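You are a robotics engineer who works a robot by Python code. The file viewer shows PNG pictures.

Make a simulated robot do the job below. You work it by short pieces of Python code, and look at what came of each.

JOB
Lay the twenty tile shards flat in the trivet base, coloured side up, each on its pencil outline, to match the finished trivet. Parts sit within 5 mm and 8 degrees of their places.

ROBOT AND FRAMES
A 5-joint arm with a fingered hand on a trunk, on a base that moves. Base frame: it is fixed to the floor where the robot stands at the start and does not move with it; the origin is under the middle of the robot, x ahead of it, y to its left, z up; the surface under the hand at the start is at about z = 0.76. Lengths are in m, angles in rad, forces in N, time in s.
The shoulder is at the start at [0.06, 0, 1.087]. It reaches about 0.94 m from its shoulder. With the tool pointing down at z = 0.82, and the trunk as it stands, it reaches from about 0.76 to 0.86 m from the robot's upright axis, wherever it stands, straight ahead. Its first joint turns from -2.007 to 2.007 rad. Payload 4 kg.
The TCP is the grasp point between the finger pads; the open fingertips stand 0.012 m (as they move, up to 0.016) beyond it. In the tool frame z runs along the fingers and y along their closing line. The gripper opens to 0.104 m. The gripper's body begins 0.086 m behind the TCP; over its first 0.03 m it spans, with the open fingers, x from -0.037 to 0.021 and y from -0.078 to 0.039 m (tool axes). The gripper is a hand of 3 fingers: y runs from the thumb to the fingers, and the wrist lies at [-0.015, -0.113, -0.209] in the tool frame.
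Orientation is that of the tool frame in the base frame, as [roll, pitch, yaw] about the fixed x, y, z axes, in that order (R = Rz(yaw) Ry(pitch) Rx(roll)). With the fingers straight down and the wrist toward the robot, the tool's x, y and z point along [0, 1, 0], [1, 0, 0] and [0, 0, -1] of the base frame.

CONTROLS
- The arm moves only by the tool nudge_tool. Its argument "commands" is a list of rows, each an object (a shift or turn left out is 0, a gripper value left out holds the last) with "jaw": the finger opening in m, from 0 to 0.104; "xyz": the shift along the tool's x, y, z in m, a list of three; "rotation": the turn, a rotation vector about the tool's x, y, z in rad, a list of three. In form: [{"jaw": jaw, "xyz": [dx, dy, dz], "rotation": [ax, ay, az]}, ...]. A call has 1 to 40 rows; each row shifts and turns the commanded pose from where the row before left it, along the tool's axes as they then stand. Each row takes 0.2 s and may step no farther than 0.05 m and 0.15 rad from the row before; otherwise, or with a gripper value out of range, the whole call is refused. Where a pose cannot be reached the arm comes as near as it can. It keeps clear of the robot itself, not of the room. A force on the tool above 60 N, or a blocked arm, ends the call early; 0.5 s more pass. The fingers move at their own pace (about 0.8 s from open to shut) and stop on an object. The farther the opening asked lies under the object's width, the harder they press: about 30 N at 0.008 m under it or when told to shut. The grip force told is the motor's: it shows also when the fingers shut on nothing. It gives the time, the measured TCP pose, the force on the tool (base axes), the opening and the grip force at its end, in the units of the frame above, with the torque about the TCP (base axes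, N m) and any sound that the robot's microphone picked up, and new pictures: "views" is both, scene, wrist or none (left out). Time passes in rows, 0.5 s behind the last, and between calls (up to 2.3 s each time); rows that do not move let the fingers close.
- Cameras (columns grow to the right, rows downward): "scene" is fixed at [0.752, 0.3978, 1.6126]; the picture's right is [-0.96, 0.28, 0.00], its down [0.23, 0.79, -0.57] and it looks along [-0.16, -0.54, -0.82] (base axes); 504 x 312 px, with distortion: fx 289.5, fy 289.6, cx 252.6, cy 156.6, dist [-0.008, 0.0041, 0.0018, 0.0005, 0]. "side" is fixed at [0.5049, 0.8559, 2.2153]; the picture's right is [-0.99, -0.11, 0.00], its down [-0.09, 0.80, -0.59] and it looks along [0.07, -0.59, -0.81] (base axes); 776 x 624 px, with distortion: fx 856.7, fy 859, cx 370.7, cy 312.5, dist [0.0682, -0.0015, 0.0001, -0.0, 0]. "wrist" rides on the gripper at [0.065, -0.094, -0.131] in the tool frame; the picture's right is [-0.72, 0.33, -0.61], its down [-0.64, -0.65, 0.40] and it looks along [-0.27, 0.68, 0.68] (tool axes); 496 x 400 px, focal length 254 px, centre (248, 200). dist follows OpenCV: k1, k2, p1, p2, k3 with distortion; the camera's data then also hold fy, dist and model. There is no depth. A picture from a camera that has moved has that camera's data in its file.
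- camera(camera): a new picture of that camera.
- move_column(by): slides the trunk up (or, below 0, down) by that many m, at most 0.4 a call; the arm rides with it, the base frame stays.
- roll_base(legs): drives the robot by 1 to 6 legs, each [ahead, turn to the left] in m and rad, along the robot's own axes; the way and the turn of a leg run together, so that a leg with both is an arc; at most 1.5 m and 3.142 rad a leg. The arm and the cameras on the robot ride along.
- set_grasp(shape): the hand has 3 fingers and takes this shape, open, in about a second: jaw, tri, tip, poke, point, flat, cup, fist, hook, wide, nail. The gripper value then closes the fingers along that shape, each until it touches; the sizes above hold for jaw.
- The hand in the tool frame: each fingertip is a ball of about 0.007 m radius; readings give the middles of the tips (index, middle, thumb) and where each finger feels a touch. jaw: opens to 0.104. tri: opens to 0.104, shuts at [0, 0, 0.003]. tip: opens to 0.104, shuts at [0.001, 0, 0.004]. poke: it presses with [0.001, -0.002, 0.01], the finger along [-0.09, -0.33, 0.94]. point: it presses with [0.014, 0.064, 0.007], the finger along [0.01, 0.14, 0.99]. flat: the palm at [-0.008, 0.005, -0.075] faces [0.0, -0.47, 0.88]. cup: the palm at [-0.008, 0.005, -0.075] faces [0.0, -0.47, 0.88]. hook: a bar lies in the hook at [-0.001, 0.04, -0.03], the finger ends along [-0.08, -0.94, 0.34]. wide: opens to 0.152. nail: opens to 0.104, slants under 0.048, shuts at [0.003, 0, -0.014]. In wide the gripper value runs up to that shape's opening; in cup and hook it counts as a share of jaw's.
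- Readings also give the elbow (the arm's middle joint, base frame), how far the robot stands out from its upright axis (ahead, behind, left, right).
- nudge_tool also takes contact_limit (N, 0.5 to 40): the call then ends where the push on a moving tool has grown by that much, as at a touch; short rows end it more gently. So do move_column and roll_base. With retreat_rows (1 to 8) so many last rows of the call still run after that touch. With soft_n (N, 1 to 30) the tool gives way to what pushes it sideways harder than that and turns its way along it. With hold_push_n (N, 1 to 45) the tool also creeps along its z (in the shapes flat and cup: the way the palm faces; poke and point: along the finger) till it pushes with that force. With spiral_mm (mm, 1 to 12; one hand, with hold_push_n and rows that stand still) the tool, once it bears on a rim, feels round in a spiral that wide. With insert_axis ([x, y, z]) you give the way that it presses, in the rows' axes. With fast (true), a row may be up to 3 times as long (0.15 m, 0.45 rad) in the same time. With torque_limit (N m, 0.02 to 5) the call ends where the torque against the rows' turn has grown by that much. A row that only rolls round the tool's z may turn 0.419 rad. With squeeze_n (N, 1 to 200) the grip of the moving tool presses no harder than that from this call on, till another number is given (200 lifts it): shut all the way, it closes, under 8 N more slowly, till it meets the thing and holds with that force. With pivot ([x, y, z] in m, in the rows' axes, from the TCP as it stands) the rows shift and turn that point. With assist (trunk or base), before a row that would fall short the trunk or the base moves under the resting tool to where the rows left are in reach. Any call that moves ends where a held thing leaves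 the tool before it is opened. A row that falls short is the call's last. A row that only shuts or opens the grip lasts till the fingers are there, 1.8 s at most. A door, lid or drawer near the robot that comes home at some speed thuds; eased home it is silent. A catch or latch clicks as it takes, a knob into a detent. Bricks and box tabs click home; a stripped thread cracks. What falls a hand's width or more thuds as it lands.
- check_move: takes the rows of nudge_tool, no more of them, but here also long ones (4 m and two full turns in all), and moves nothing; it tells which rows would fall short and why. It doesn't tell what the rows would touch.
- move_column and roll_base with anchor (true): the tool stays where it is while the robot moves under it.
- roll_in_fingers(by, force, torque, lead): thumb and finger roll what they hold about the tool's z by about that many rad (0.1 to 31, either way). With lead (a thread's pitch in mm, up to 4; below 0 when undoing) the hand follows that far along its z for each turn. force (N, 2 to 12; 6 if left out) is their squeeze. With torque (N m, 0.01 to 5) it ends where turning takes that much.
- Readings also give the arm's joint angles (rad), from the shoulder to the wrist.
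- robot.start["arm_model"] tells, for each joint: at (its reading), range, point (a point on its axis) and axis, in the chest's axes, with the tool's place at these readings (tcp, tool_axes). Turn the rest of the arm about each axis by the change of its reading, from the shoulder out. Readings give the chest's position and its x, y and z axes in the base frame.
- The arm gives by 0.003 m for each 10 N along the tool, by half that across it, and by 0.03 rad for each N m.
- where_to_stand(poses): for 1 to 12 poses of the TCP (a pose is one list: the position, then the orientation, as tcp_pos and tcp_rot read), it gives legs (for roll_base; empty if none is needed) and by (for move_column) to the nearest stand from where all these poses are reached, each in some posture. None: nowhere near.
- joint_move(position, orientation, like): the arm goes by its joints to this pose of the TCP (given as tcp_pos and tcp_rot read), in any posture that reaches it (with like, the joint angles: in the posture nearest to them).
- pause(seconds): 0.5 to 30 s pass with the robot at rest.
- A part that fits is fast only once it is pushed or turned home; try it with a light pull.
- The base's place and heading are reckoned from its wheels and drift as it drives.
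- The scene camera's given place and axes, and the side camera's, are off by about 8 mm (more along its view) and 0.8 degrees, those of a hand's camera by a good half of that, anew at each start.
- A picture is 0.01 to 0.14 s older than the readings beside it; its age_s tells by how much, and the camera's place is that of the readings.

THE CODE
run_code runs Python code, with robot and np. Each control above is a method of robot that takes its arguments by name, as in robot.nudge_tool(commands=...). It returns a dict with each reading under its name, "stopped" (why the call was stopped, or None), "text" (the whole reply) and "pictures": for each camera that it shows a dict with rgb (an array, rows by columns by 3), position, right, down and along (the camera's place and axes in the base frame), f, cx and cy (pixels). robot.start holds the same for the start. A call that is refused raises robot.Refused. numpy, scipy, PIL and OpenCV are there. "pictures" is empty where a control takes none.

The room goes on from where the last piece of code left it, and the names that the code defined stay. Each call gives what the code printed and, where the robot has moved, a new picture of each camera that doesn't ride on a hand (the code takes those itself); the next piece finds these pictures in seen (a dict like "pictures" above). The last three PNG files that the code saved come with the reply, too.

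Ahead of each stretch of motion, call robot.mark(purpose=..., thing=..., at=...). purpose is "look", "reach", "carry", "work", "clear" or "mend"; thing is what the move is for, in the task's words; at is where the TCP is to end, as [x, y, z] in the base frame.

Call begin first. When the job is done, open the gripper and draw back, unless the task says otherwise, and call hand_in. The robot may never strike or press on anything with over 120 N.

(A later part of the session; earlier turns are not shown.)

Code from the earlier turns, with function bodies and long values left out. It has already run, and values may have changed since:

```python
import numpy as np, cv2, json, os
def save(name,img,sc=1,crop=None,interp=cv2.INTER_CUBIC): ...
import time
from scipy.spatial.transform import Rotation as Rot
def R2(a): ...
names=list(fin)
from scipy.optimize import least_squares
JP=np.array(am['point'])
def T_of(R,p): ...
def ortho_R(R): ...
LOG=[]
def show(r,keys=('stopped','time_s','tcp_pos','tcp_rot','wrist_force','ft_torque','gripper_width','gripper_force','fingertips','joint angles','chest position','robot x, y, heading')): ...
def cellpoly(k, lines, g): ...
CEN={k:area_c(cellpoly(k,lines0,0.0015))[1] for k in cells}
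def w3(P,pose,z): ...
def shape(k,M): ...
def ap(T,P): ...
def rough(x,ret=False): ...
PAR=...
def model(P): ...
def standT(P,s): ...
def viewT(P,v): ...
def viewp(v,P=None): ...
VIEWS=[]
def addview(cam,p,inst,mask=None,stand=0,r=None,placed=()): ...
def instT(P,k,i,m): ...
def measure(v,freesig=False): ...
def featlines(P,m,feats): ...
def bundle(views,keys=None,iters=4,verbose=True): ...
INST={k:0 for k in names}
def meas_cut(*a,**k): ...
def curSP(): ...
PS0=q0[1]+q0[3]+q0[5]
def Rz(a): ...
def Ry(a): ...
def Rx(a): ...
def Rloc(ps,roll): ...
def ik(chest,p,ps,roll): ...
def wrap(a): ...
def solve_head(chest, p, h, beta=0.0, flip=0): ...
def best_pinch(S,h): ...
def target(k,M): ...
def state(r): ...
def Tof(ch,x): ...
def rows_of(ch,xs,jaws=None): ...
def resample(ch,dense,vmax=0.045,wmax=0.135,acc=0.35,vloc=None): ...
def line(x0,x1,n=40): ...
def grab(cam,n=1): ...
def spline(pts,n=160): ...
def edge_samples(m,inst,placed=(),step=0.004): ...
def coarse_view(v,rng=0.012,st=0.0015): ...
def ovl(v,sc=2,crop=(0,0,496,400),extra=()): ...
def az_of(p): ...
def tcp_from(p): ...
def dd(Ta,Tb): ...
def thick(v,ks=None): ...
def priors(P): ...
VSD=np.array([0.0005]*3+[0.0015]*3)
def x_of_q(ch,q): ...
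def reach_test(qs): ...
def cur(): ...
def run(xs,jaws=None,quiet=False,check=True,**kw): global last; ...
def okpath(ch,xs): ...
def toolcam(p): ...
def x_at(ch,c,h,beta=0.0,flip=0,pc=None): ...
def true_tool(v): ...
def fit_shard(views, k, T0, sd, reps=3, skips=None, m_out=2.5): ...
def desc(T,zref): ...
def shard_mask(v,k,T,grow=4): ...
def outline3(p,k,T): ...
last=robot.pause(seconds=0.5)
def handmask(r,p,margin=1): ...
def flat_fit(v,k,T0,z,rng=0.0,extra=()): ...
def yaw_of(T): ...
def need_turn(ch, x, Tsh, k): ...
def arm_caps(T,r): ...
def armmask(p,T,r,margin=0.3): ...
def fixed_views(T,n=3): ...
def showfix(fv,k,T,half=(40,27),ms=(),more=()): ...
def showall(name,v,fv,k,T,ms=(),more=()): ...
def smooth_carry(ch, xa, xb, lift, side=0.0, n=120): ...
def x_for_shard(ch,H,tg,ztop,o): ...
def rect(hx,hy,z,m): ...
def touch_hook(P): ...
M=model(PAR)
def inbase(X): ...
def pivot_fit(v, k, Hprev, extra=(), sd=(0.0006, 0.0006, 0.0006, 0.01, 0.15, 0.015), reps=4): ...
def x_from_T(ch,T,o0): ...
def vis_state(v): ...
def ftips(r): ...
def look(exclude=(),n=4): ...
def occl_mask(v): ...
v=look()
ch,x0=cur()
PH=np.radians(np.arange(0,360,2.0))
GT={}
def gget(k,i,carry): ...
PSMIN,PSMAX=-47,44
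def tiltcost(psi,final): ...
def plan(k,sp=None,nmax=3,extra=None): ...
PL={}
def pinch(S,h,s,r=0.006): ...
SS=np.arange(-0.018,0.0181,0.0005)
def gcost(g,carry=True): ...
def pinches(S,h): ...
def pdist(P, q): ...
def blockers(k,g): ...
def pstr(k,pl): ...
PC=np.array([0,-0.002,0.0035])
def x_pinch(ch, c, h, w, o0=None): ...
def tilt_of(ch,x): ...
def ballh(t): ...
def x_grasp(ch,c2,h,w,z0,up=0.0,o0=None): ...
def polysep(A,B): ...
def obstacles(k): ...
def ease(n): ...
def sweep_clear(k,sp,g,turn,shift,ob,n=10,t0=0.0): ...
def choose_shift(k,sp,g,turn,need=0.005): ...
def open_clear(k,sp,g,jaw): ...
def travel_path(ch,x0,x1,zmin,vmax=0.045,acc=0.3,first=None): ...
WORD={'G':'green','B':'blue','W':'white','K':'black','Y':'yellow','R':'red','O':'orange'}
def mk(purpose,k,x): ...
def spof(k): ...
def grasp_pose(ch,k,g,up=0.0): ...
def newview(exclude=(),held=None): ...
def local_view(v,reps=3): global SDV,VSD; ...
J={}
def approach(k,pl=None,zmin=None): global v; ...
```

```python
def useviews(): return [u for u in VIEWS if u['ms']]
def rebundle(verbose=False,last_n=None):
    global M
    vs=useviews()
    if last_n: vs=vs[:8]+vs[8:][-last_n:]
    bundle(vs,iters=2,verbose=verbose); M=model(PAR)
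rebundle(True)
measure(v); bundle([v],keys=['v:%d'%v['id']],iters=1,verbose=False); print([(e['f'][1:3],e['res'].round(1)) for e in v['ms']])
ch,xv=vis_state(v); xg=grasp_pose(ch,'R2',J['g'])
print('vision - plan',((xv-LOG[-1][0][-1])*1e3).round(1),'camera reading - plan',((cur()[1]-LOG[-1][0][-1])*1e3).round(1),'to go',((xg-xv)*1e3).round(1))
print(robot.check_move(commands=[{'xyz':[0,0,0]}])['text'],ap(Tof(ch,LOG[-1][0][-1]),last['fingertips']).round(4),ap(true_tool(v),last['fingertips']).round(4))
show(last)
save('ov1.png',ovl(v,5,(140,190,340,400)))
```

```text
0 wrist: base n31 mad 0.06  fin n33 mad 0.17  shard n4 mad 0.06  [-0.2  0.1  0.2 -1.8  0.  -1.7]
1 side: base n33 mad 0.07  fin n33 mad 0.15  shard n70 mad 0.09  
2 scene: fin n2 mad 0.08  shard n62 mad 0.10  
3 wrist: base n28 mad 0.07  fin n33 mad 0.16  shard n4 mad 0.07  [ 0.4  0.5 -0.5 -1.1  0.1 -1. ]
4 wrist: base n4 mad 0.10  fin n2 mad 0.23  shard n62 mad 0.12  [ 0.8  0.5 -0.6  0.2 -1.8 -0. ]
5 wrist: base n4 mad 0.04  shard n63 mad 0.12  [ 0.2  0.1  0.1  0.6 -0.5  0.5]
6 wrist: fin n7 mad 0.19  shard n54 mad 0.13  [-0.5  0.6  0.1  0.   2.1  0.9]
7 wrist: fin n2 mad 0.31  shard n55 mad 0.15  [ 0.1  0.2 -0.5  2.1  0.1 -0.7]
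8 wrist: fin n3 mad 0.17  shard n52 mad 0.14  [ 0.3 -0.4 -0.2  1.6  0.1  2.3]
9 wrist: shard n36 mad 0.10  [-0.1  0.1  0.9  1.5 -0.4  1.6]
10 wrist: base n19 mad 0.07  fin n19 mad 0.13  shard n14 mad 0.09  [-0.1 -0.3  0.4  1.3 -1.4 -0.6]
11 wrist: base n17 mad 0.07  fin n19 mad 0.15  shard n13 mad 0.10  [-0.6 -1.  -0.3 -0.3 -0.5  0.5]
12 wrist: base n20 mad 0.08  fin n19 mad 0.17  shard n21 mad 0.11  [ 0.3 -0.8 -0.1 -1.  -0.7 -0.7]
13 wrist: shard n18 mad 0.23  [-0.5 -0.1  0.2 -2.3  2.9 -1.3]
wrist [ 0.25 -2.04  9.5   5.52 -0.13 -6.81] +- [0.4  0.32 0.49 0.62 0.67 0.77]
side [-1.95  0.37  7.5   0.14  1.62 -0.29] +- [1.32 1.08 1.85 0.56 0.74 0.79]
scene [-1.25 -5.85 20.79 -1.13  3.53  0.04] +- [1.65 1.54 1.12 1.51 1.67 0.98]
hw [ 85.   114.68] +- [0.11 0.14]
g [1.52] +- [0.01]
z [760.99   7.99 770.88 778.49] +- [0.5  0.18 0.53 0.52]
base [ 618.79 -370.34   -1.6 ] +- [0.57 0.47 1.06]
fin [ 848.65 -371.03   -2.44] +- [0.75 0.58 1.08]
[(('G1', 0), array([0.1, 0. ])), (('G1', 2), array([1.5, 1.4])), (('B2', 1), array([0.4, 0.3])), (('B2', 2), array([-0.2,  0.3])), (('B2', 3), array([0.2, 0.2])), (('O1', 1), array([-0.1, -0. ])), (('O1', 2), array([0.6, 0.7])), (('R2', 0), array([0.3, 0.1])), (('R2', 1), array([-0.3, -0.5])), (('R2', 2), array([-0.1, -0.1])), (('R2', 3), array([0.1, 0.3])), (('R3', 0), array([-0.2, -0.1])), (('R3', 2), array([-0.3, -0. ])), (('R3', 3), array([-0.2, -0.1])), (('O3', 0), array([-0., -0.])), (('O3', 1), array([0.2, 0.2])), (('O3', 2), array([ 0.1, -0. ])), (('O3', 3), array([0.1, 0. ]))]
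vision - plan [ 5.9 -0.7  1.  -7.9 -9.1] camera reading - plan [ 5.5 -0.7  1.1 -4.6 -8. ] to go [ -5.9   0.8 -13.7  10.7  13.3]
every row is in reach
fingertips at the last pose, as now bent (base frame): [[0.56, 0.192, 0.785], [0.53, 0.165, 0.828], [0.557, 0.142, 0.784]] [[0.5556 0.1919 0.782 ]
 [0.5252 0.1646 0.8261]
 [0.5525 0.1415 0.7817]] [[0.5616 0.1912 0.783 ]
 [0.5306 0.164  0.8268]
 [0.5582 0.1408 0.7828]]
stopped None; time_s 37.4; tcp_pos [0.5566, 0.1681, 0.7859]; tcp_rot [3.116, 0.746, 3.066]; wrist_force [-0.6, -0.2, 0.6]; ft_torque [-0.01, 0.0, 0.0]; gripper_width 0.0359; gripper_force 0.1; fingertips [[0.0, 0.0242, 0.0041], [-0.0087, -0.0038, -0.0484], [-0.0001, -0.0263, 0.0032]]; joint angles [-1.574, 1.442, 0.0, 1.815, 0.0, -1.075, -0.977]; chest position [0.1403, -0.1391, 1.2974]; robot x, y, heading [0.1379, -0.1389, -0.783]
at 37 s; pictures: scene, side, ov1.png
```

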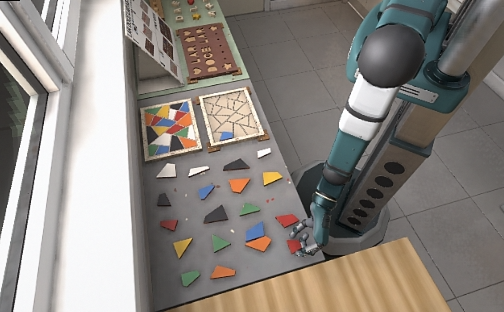

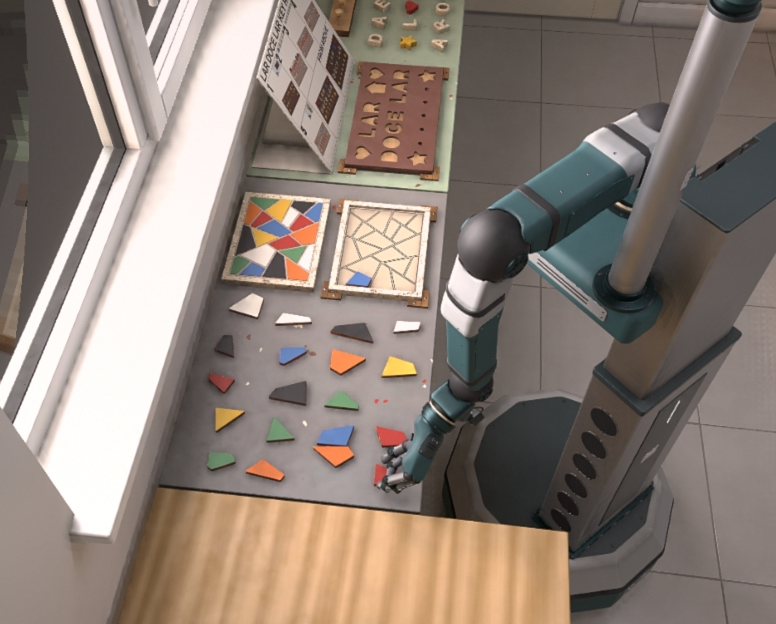

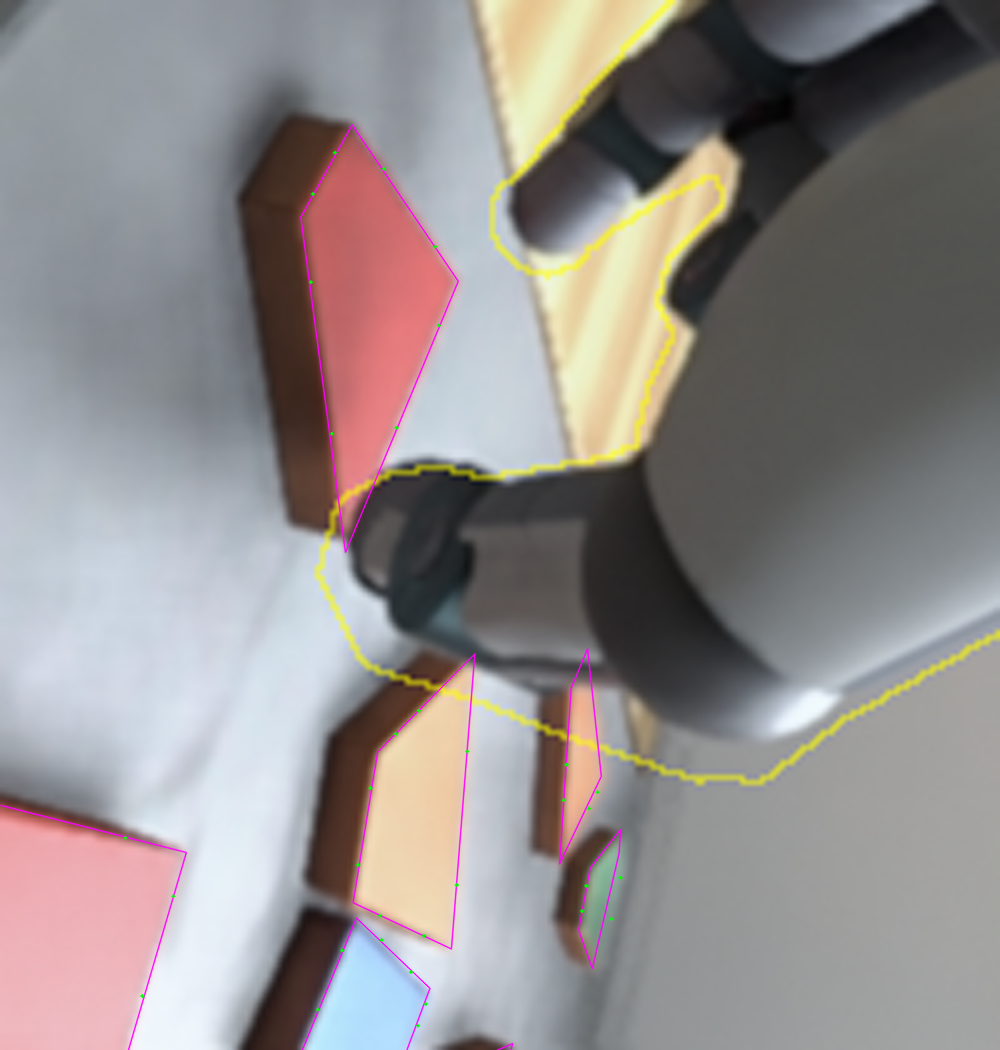

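```python
import ast,re
def tips_at(xyz):
    t=robot.check_move(commands=[{'xyz':list(map(float,xyz))}])['text']; return np.array(ast.literal_eval(t[t.index('[[',t.index('fingertips at')):].split('\n')[0])).mean(0)
def cmd_R():
    a=tips_at([0,0,0]); X=(tips_at([2,0,0])-a)/2; Y=(tips_at([0,2,0])-a)/2; return ortho_R(np.stack([X,Y,np.cross(X,Y)],1))
def rows_of(ch,xs,jaws=None,Rc=None,heal=False):
    rows=[]; Ts=[Tof(ch,x) for x in xs]
    if Rc is not None:
        dv=Rot.from_matrix(Ts[0][:3,:3].T@Rc).as_rotvec(); mv=np.r_[0,np.cumsum(np.linalg.norm(np.diff(np.array(xs)[:,:5],axis=0),axis=1))]; mv=mv/max(mv[-1],1e-9)
        for T,u in zip(Ts,mv): T[:3,:3]=T[:3,:3]@Rot.from_rotvec(dv*((1-u) if heal else 1)).as_matrix()
    for i in range(1,len(xs)):
        D=np.linalg.inv(Ts[i-1])@Ts[i]; row={}
        if np.abs(np.array(xs[i])-xs[i-1]).max()>1e-9: row={'xyz':[float(v) for v in D[:3,3]],'rotation':[float(v) for v in Rot.from_matrix(D[:3,:3]).as_rotvec()]}
        if jaws is not None and jaws[i] is not None: row['jaw']=float(np.clip(jaws[i],0,0.104))
        rows.append(row if row else {'xyz':[0.0,0.0,0.0]})
    return rows
def run(xs,jaws=None,quiet=False,check=True,heal=False,**kw):
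    global last
    ch=state(last)[0]
    bad=[i for i,x in enumerate(xs) if not ik(ch,x[:3],x[3],x[4])[2]]
    assert not bad,('out of reach',bad)
    Rc=cmd_R(); dv=Rot.from_matrix(Tof(ch,xs[0])[:3,:3].T@Rc).as_rotvec()
    rows=rows_of(ch,xs,jaws,Rc,heal); assert len(rows)<=40,len(rows)
    if check:
        t=robot.check_move(commands=rows)['text']; assert 'every row is in reach' in t,t
    t0=last['time_s']; r=robot.nudge_tool(commands=rows,**kw); last=r; LOG.append((xs,r))
    _,x,e=state(r); print('  n%d %.1fs cmdoff'%(len(rows),r['time_s']-t0),(dv*1e3).round(0),'err',((x-xs[-1][:5])*1e3).round(1),'F',r['wrist_force'],'w %.1f'%(r['gripper_width']*1e3),'grip',r['gripper_force'])
    skipk=('time_s','tcp_','wrist_force','ft_torque','gripper_','shape','fingertips:','joint angles','elbow','joints allow','trunk travel','robot x','stands out','chest ')
    for l in r['text'].split('\n'):
        if not l.startswith(skipk): print('   >>',l)
    return r
def okpath(ch,xs):
    if any(not ik(ch,x[:3],x[3],x[4])[2] for x in xs): return False
    return 'every row is in reach' in robot.check_move(commands=rows_of(ch,xs,None,cmd_R(),True))['text']
def heights(v,z): return ((ap(true_tool(v),ftips(last))[[0,2],2]-z)*1e3).round(1)
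def descend_close(sq=2.5,wait=3):
    global v
    k,g=J['k'],J['g']; ch,x0=vis_state(v); xg=grasp_pose(ch,k,g)
    xm=np.r_[xg[:2]*0.9+x0[:2]*0.1,x0[2]-0.003,xg[3:]]
    xs=[x0,(x0+xm)/2,xm,xg+[0,0,0.004,0,0],xg+[0,0,0.001,0,0],xg] if np.abs(xg-x0)[:2].max()>0.003 else [x0,xm,xg+[0,0,0.004,0,0],xg+[0,0,0.001,0,0],xg]
    n=len(xs); run(np.array(xs+[xg]*(1+wait)),[None]*n+[0.0]+[None]*wait,squeeze_n=sq)
    T0=instT(PAR,k,INST[k],M); v=look([k]); v['hmask']=v['mask']; v['mask']=v['mask']|shard_mask(v,k,T0,8); local_view(v); v['mask']=v['hmask']
    print(v['q'],'reached',((vis_state(v)[1]-xg)*1e3).round(1),'balls',heights(v,M['zt']))
    T,sd,ms=flat_fit(v,k,T0,M['zt']+M['th']); print('was',desc(T0,M['zt'])); print('now',desc(T,M['zt']),[e['res'].round(1) for e in ms]); J['T']=T; J['ms']=ms
descend_close()
fv=fixed_views(true_tool(v)); showall('h1.png',v,fv,'R2',J['T'],J['ms'])
```

```text
Traceback (most recent call last):
  File "code41", line 42, in descend_close
    n=len(xs); run(np.array(xs+[xg]*(1+wait)),[None]*n+[0.0]+[None]*wait,squeeze_n=sq)
               ~~~^^^^^^^^^^^^^^^^^^^^^^^^^^^^^^^^^^^^^^^^^^^^^^^^^^^^^^^^^^^^^^^^^^^^
  File "code41", line 23, in run
    Rc=cmd_R(); dv=Rot.from_matrix(Tof(ch,xs[0])[:3,:3].T@Rc).as_rotvec()
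  File "code41", line 6, in cmd_R
    a=tips_at([0,0,0]); X=(tips_at([2,0,0])-a)/2; Y=(tips_at([0,2,0])-a)/2; return ortho_R(np.stack([X,Y,np.cross(X,Y)],1))
                           ~~~~~~~^^^^^^^^^
  File "code41", line 4, in tips_at
    t=robot.check_move(commands=[{'xyz':list(map(float,xyz))}])['text']; return np.array(ast.literal_eval(t[t.index('[[',t.index('fingertips at')):].split('\n')[0])).mean(0)
      ~~~~~~~~~~~~~~~~^^^^^^^^^^^^^^^^^^^^^^^^^^^^^^^^^^^^^^^^^
Refused: 2.0 is not a number from -1.5 to 1.5
at 37 s; pictures: scene, side
```

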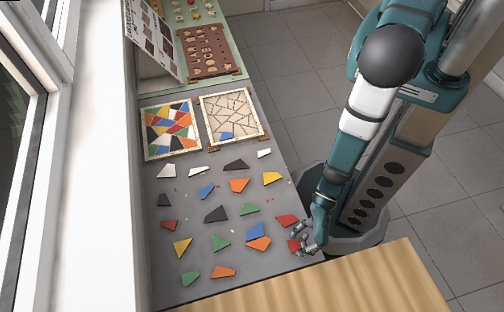

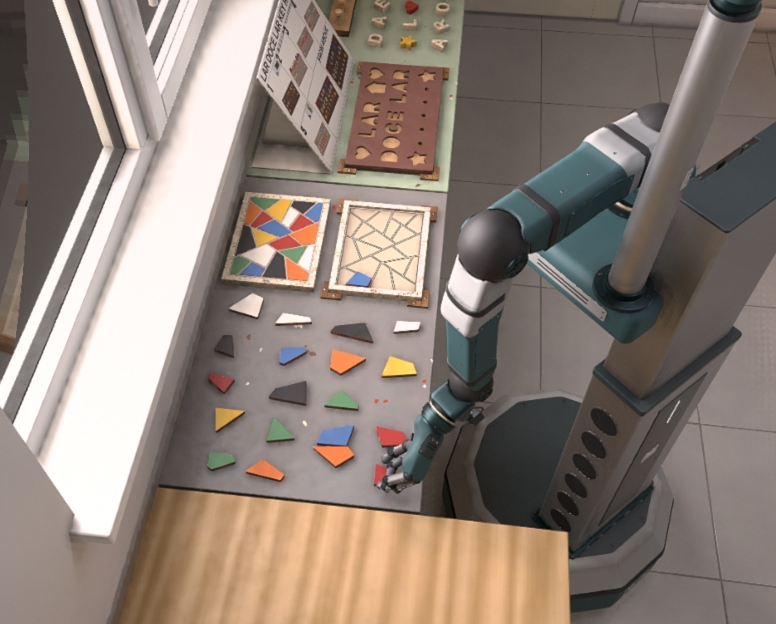

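```python
def cmd_R():
    a=tips_at([0,0,0]); X=(tips_at([1.4,0,0])-a)/1.4; Y=(tips_at([0,1.4,0])-a)/1.4; assert abs(np.linalg.norm(X)-1)<0.005,X; return ortho_R(np.stack([X,Y,np.cross(X,Y)],1))
t0=time.time(); Rc=cmd_R(); print(time.time()-t0,Rot.from_matrix(true_tool(v)[:3,:3].T@Rc).as_rotvec())
descend_close()
fv=fixed_views(true_tool(v)); showall('h1.png',v,fv,'R2',J['T'],J['ms'])
```

```text
0.9913992881774902 [-0.00194567  0.00741395  0.00276047]
  n9 2.1s cmdoff [-0.  6.  3.] err [-0.2  1.8  2.2 -2.3  7.5] F [-0.1, -0.6, 0.8] w 24.9 grip 2.5
   >> mean force: [-0.24, 0.02, 0.36]
   >> touch: [[0.0001, 0.0138, 0.0072], -, [0.0003, -0.0154, 0.0063]]
n14 mad 0.16 corr [ 0.5 -1.6 -1.8 -0.6  0.5 -0. ] sd 0.32 reached [-2.1  0.7  2.2 -1.1  7.7] balls [10.4 10.4]
was xy [555.2 165. ] top 8.0 yaw 125.9 tilt(0.0,0.0)
now xy [555.6 168.8] top 8.0 yaw 124.5 tilt(-0.0,-0.0) [array([ 0.1, -0. ]), array([0., 0.]), array([0.1, 0. ]), array([0.2, 0.3])]
at 40 s; pictures: scene, side, h1.png
```

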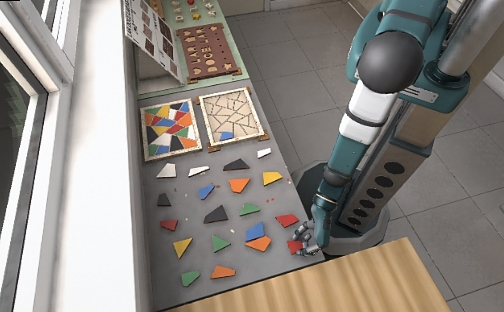

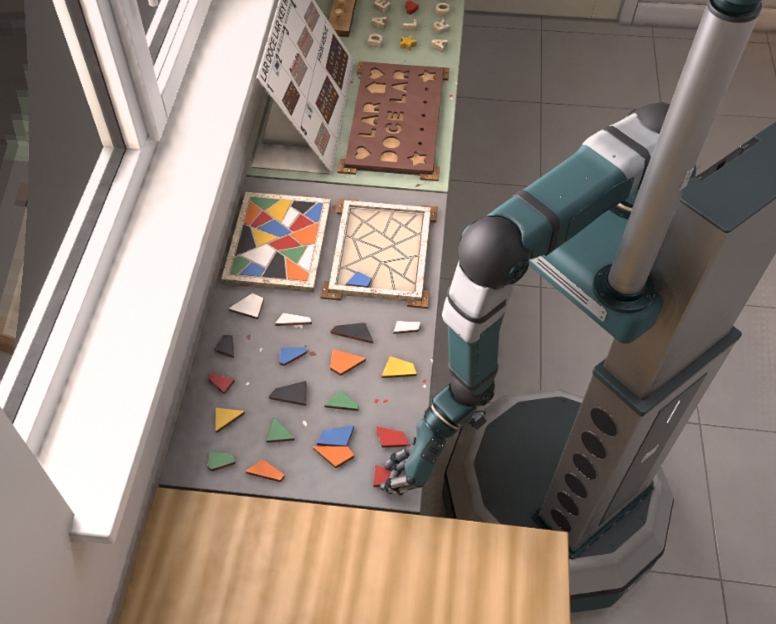

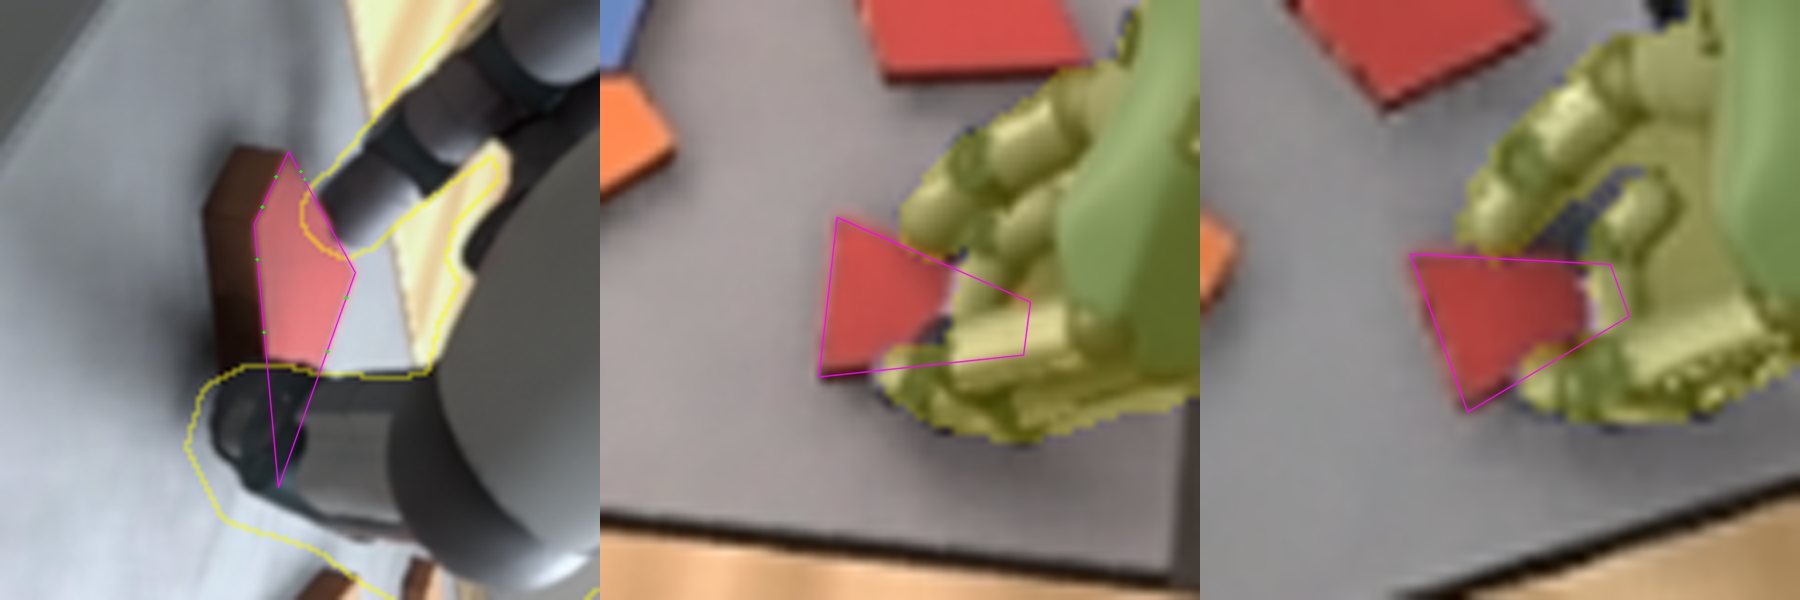

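```python
CMDLOG=[]
def cmd_offset(v):
    # commanded minus seen place of the tips
    d=tips_at([0,0,0])-ap(true_tool(v),last['fingertips']).mean(0); CMDLOG.append((len(LOG),d)); return d
print('cmd - seen',(cmd_offset(v)*1e3).round(1))
def pinch_state(ch,x,w):
    T=Tof(ch,x); u=T[:3,:3]@np.array([0,w+0.012,0.0011]); return ap(T,[PC])[0],np.arctan2(u[1],u[0])
def swivel_xs(ch,x0,turn,w,z0,shift=np.zeros(2),dz=0.0,wmax=0.125):
    c0,h0=pinch_state(ch,x0,w); dense=[]; o=x0[3:]; x00=x_grasp(ch,c0[:2],h0,w,z0,dz,o); e=x0-x00
    for t in np.linspace(0,1,25):
        x=x_grasp(ch,c0[:2]+shift*min(1,1.5*t),h0+turn*t,w,z0,dz,o); o=x[3:]; dense.append(x+e*max(0,1-t*2.5))
    return resample(ch,dense,vmax=0.012,wmax=wmax,acc=0.4)
def final_turn(ch,x0,T,k,w):
    # swivel after which a carry with fixed pitch and roll gives the outline's yaw
    c0,h0=pinch_state(ch,x0,w); d=need_turn(ch,x0,T,k)
    for i in range(3):
        x=x_grasp(ch,c0[:2],h0+d,w,M['zt']); Ts=T_of(Rz(d),c0-Rz(d)@c0)@T; d+=need_turn(ch,x,Ts,k)
    return d
def held_view(k,Tguess,z,grow=10):
    global v
    v=look([k]); v['hmask']=v['mask']; v['mask']=v['mask']|shard_mask(v,k,Tguess,grow); local_view(v); v['mask']=v['hmask']
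def swivel(turn=None,shift=None,sq=2.0,dz=0.0):
    k,g,st=J['k'],J['g'],J['st']; ch,x0=vis_state(v); T=J['T']; sp=np.r_[T[:2,3],yaw_of(T)]
    if turn is None:
        turn=np.radians(st['b']-st['a'])
        if st['final']: d=need_turn(ch,x0,T,k); turn=turn+wrap(d-turn)
    if shift is None: shift,cl=choose_shift(k,sp,g,turn)
    c0,h0=pinch_state(ch,x0,g['w'])
    if st['final']:
        for i in range(3):
            x=x_grasp(ch,c0[:2]+shift,h0+turn,g['w'],M['zt']); Ts=T_of(Rz(turn),c0+np.r_[shift,0]-Rz(turn)@c0)@T; turn+=need_turn(ch,x,Ts,k)
    else:
        ps=np.degrees(wrap(h0+turn-az_of(c0[:2]+shift))); turn+=np.radians(np.clip(ps,PSMIN,PSMAX)-ps)
    print('turn %.1f'%np.degrees(turn),'shift',shift.round(3),'psi end %.0f'%np.degrees(wrap(h0+turn-az_of(c0[:2]+shift))))
    xs=swivel_xs(ch,x0,turn,g['w'],M['zt'],shift,dz); mk('work',k,xs[-1]); run(xs,squeeze_n=sq)
    Tg=T_of(Rz(turn),c0+np.r_[shift,0]-Rz(turn)@c0)@T; held_view(k,Tg,M['zt'])
    print(v['q'],'reached',((vis_state(v)[1]-xs[-1])*1e3).round(1),'balls',heights(v,M['zt']),'cmd-seen',(cmd_offset(v)*1e3).round(1))
    J['Tg']=Tg; fit_held(Tg)
def fit_held(Tg,z=None):
    k=J['k']; z=M['zt'] if z is None else z
    T1,sd,ms=fit_shard([(viewp(v),v['mask'],0.85)],k,Tg,[0.004,0.004,0.002,0.1,0.1,0.1],reps=5)
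    T,sd,ms2=flat_fit(v,k,T1,z+M['th'])
    print('expect',desc(Tg,z)); print('free  ',desc(T1,z),[e['res'].round(1) for e in ms]); print('flat  ',desc(T,z),[e['res'].round(1) for e in ms2]); J['T']=T; J['Tfree']=T1; J['ms']=ms2
def pic(name='h1.png',T=None,more=()):
    fv=fixed_views(true_tool(v)); showall(name,v,fv,J['k'],J['T'] if T is None else T,J.get('ms',()),more); return fv
swivel(); fv=pic()
```

```text
cmd - seen [ 0.6  0.5 -0.3]
turn -50.6 shift [0. 0.] psi end -8
  n11 2.6s cmdoff [ 3.  2. -1.] err [0.6 0.6 0.6 5.  4.1] F [-0.1, 0.9, 3.2] w 26.3 grip 1.6
   >> touch: [[-0.0022, 0.0138, 0.0039], -, [-0.0017, -0.0195, 0.0076]]
n6 mad 0.04 corr [-0.2 -0.8  1.   2.3  0.7  2. ] sd 0.54 reached [ 1.1  2.1 -0.2  1.5  2.7] balls [6.9 7.1] cmd-seen [-0.5 -1.8 -0.1]
expect xy [555.9 164.8] top 8.0 yaw 74.0 tilt(-0.0,0.0)
free   xy [555.6 166. ] top 8.0 yaw 84.3 tilt(0.1,2.5) [array([ 0.1, -0.1]), array([ 0.1, -0.1]), array([-0.1,  0.1]), array([-0.3,  0.4])]
flat   xy [555.4 166. ] top 8.0 yaw 84.2 tilt(-0.0,0.0) [array([0.3, 0. ]), array([ 0.2, -0.2]), array([0.1, 0.2]), array([-0.3,  0.1])]
at 42 s; pictures: scene, side, h1.png
```

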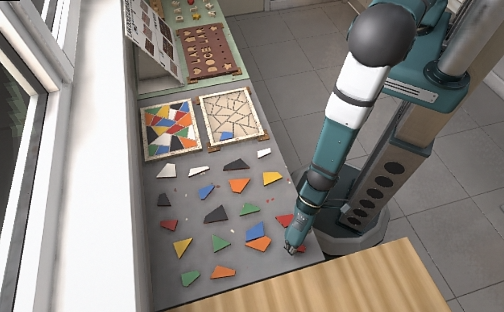

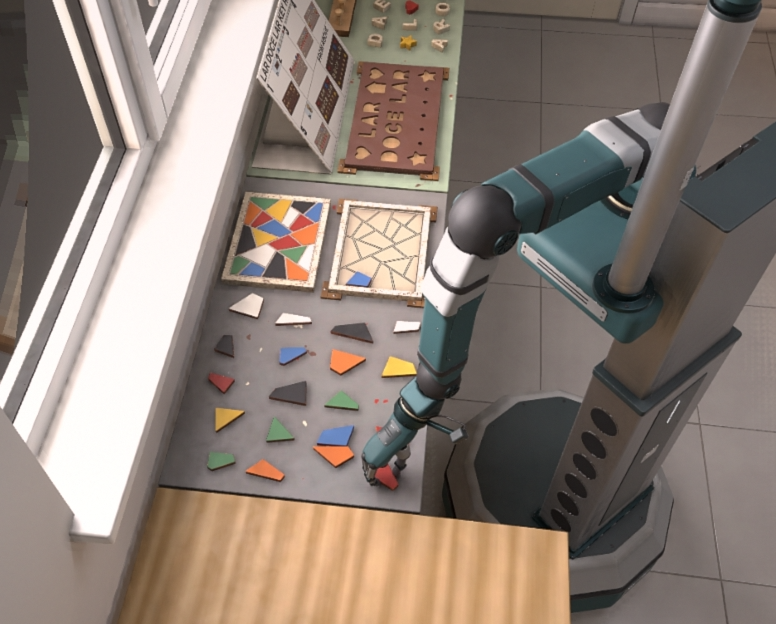

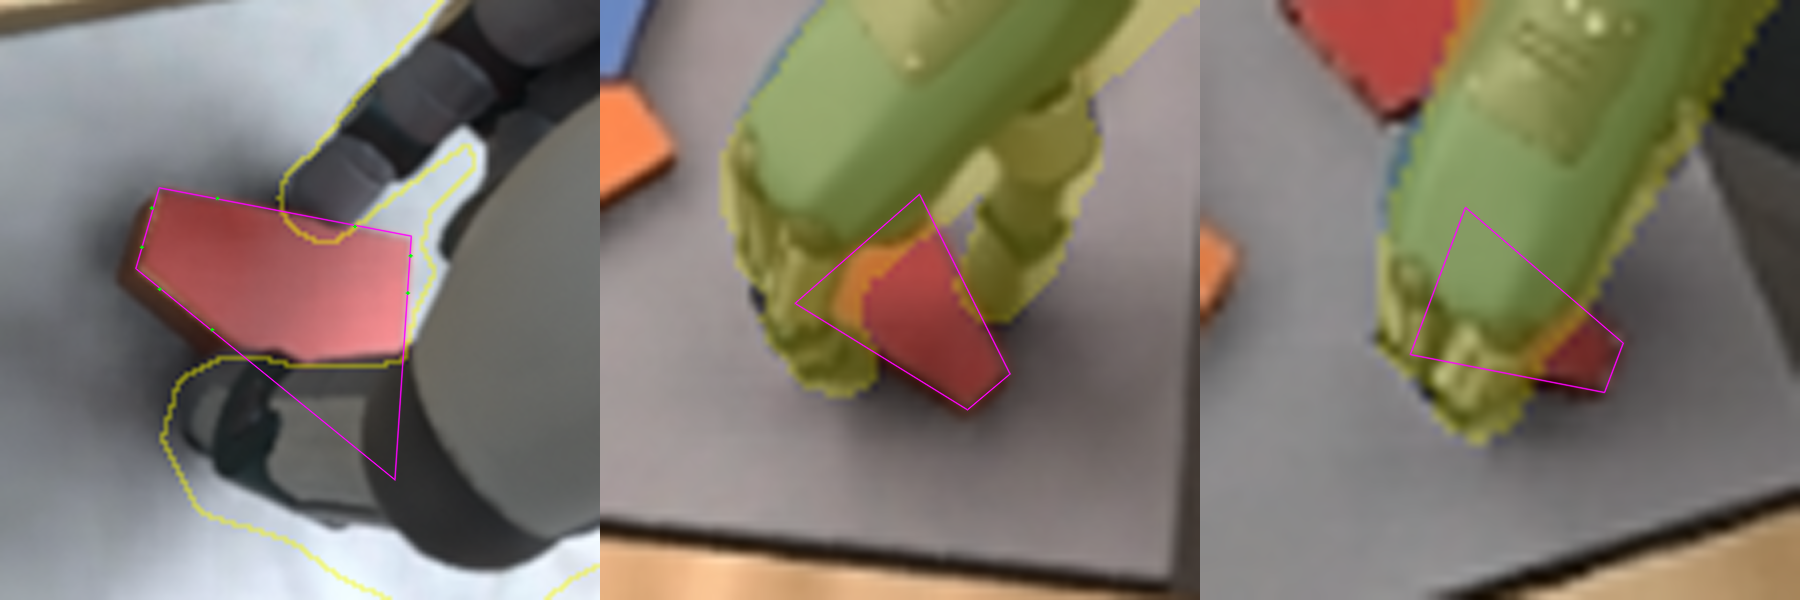

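```python
def tips_rows(rows):
    t=robot.check_move(commands=rows)['text']; return np.array(ast.literal_eval(t[t.index('[[',t.index('fingertips at')):].split('\n')[0])).mean(0)
_CC={}
def cmd_T():
    key=(len(LOG),last['time_s'])
    if key not in _CC:
        a=tips_at([0,0,0]); X=(tips_at([1.4,0,0])-a)/1.4; Y=(tips_at([0,1.4,0])-a)/1.4
        ps=[a]+[tips_rows([{'rotation':[float(u) for u in e*np.pi/2]}]*2) for e in np.eye(3)]
        _CC[key]=T_of(ortho_R(np.stack([X,Y,np.cross(X,Y)],1)),np.mean(ps,0))
    return _CC[key].copy()
def cmd_R(): return cmd_T()[:3,:3]
def cmd_state():
    ch,x,_=state(last); return ch,x_from_T(ch,cmd_T(),x[3:])
CMDLOG=[]
def cmd_offset(v):
    d=cmd_state()[1]-vis_state(v)[1]; CMDLOG.append((len(LOG),cmd_state()[1],d)); return d
print('cmd-seen',(cmd_offset(v)*1e3).round(1),'cmd-reading',((cmd_state()[1]-cur()[1])*1e3).round(1))
def swivel(turn=None,shift=None,sq=2.0,dz=0.0,gain=1.0):
    k,g,st=J['k'],J['g'],J['st']; ch,x0=vis_state(v); xc=cmd_state()[1]; T=J['T']; sp=np.r_[T[:2,3],yaw_of(T)]
    if turn is None:
        turn=np.radians(st['b']-st['a'])
        if st['final']: d=need_turn(ch,x0,T,k); turn=turn+wrap(d-turn)
    if shift is None: shift,cl=choose_shift(k,sp,g,turn)
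    c0,h0=pinch_state(ch,x0,g['w'])
    if st['final']:
        for i in range(3):
            x=x_grasp(ch,c0[:2]+shift,h0+turn,g['w'],M['zt']); Ts=T_of(Rz(turn),c0+np.r_[shift,0]-Rz(turn)@c0)@T; turn+=need_turn(ch,x,Ts,k)
    turn*=gain
    ps=np.degrees(wrap(h0+turn-az_of(c0[:2]+shift))); turn+=np.radians(np.clip(ps,PSMIN,PSMAX)-ps)
    print('turn %.1f'%np.degrees(turn),'shift',shift.round(3),'psi end %.0f'%np.degrees(wrap(h0+turn-az_of(c0[:2]+shift))))
    cc,hc=pinch_state(ch,xc,g['w'])
    xs=swivel_xs(ch,xc,turn+wrap(h0-hc),g['w'],M['zt'],shift,dz); mk('work',k,xs[-1]); run(xs,squeeze_n=sq,heal=True)
    Tg=T_of(Rz(turn),c0+np.r_[shift,0]-Rz(turn)@c0)@T; held_view(k,Tg,M['zt'])
    print(v['q'],'balls',heights(v,M['zt']),'cmd-seen',(cmd_offset(v)*1e3).round(1))
    J['Tg']=Tg; fit_held(Tg); print('still needs %.1f'%np.degrees(need_turn(ch,vis_state(v)[1],J['T'],k)))
J['st']=dict(J['st'],a=0,b=-10)
swivel(dz=0.0006); fv=pic()
```

```text
cmd-seen [-0.4 -1.7 -0.2  2.  -2.8] cmd-reading [ 0.5 -0.4 -0.4 -0.8 -1. ]
turn -10.0 shift [0. 0.] psi end -18
  n4 1.1s cmdoff [ 0.  3. -2.] err [ 0.1 -0.4  1.   4.8 -3.9] F [-0.1, -0.6, 3.2] w 26.2 grip 2.3
   >> touch: [[-0.0026, 0.0142, 0.0042], -, [-0.0031, -0.0198, 0.007]]
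n8 mad 0.12 corr [ 0.2 -2.6 -1.7  0.7 -2.1  2.9] sd 0.51 balls [8.9 9.3] cmd-seen [ 0.5 -1.2 -1.2 -3.8  0.5]
expect xy [554.9 165.5] top 8.0 yaw 74.2 tilt(-0.0,0.0)
free   xy [554.8 165.2] top 8.6 yaw 72.6 tilt(0.2,1.4) [array([-0., -0.]), array([ 0.1, -0. ]), array([-0.1,  0.2]), array([-0.2,  0.2])]
flat   xy [555.1 165.1] top 8.0 yaw 72.6 tilt(-0.0,0.0) [array([0.1, 0.2]), array([ 0.2, -0.1]), array([0.1, 0.3]), array([0.1, 0.2])]
still needs 1.5
at 43 s; pictures: scene, side, h1.png
```

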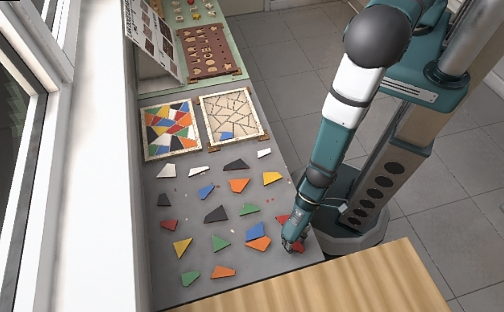

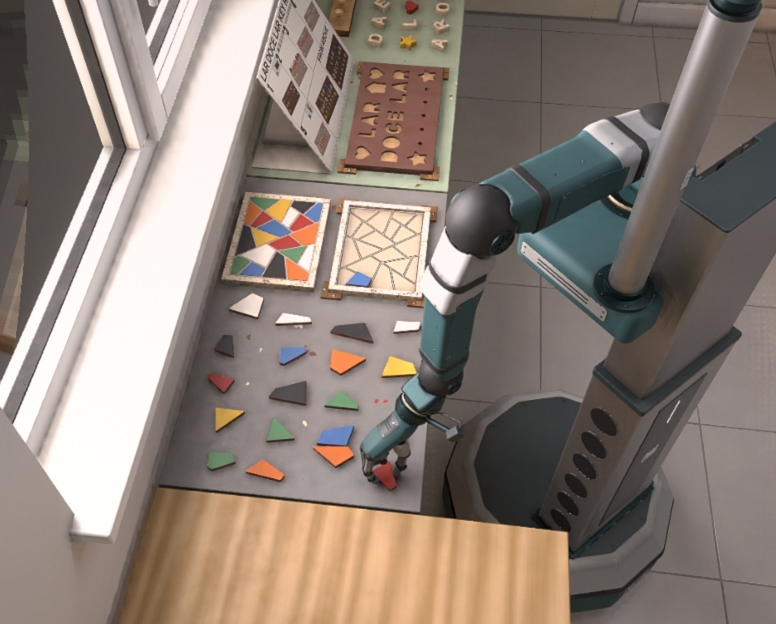

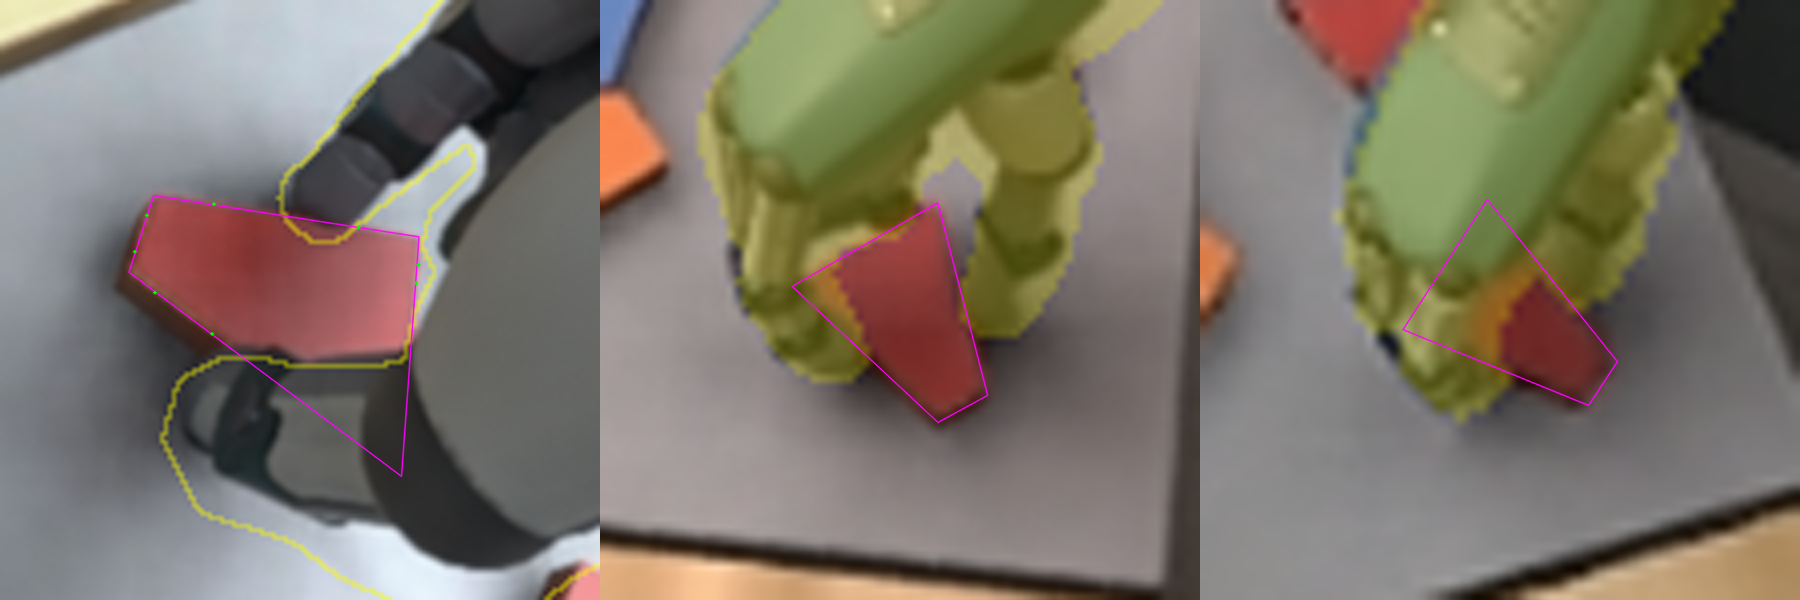

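```python
def tipheights(t,w):
    a=np.interp(w,[0.033,0.055],[0.008,0.007]); return max(0.0066,0.0062*np.cos(t)+0.005*abs(np.sin(t)))+0.0005,a*np.cos(t)+0.006*abs(np.sin(t))+0.0005
def x_grasp(ch,c2,h,w,z0,up=0.0,o0=None):
    bi=np.array([0,w/2+0.0025,0.004]); bt=np.array([0,-w/2-0.0085,0.0029])
    def f(x):
        T=ik(ch,x[:3],x[3],x[4])[1]; R=T[:3,:3]; y=R[:,1]; hi,ht=tipheights(np.arcsin(R[2,0]),w)
        return np.r_[(T[:2,3]+(R@PC)[:2]-c2)*10,wrap(np.arctan2(y[1],y[0])-h),(T[2,3]+R[2]@bi-z0-hi-up)*10,(T[2,3]+R[2]@bt-z0-ht-up)*10]
    psi=wrap(h-az_of(c2)); g0=[PS0-0.5*psi*psi,-1.2*psi] if o0 is None else o0
    o=least_squares(f,np.r_[c2,z0+0.011+up,g0],xtol=1e-10); assert np.abs(o.fun).max()<1e-3,('no pose',np.degrees(psi),o.fun)
    return o.x
def pinch_state(ch,x,w):
    T=Tof(ch,x); return ap(T,[PC])[0],np.arctan2(T[1,1],T[0,1])
def place_pose(ch,H,k,ztop,o0,tg=None,wy=3.0):
    # hand pose that puts the held shard on its outline: yaw first, level as far as the arm allows
    tg=target(k,M) if tg is None else tg
    def f(x):
        Ts=ik(ch,x[:3],x[3],x[4])[1]@H; ty=ik(ch,x[:3],x[3],x[4])[1][:3,1]; n=Ts[:3,2]
        along=n[:2]@ty[:2]; cross=n[0]*ty[1]-n[1]*ty[0]
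        return np.r_[(Ts[:3,3]-np.r_[tg[:2],ztop])*200,wy*wrap(yaw_of(Ts)-tg[2]),along*1.5,cross*0.7]
    o=least_squares(f,np.r_[tg[:2],ztop,o0],xtol=1e-10); return o.x,Tof(ch,o.x)@H
def lowest(k,T): return (ap(T,shape(k,M))-T[:3,2]*M['th'])[:,2].min()
def fit_hand(z):
    k=J['k']; H,sd,ms=pivot_fit(v,k,J['H']); T=true_tool(v)@H; tg=target(k,M)
    print('rigid',desc(true_tool(v)@J['H'],z)); print('fit  ',desc(T,z),[e['res'].round(1) for e in ms],'low %.1f'%((lowest(k,T)-z)*1e3)); print('off target',((np.r_[T[:2,3],yaw_of(T)]-tg)*[1e3,1e3,57.3]).round(1))
    J['H']=H; J['T']=T; J['ms']=ms
def carry(sq=6.0,hover=0.014):
    k=J['k']; J['H']=np.linalg.inv(true_tool(v))@J['T']; ch,x0=cmd_state()
    xh,Ts=place_pose(ch,J['H'],k,M['zf']+M['th']+hover,x0[3:]); print('plan',desc(Ts,M['zf']))
    xs=travel_path(ch,x0,xh,M['zt']+0.062,vmax=0.04,acc=0.18); mk('carry',k,xh-[0,0,hover,0,0])
    run(np.r_[[x0],xs],[None,0.0]+[None]*(len(xs)-1),squeeze_n=sq,heal=True)
    INST.pop(k,None); held_view(k,tcp_from(robot.camera(camera='wrist')['pictures']['wrist'])@J['H'],M['zf'])
    print(v['q'],'cmd-seen',(cmd_offset(v)*1e3).round(1)); fit_hand(M['zf'])
carry(); fv=pic(); save('ov1.png',ovl(v,2))
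```

```text
plan xy [ 575.3 -417.2] top 22.0 yaw -0.1 tilt(0.9,0.9)
  n20 1.2s cmdoff [-0. -1.  0.] err [-21.7 572.4   3.6  -6.8  27.9] F [-0.2, 0.3, -0.8] w 10.6 grip 0.0
   >> stopped in row 5: the held thing left the tool; the commanded pose is now the measured one
n9 mad 0.14 corr [ 1.8 -0.3 -1.2  2.9 -0.9  1.1] sd 0.52 cmd-seen [ 0.7  0.4 -0.6  0.8  2.1]
rigid xy [556.4 153.7] top 26.6 yaw 71.6 tilt(-0.2,-0.2)
fit   xy [556.5 153.6] top 26.7 yaw 72.1 tilt(-2.2,3.7) [array([ 0.4, -0.7]), array([ 0.3, -0.1]), array([0.1, 0.2])] low 16.5
off target [-18.8 570.8  72.2]
at 45 s; pictures: scene, side, h1.png, ov1.png
```

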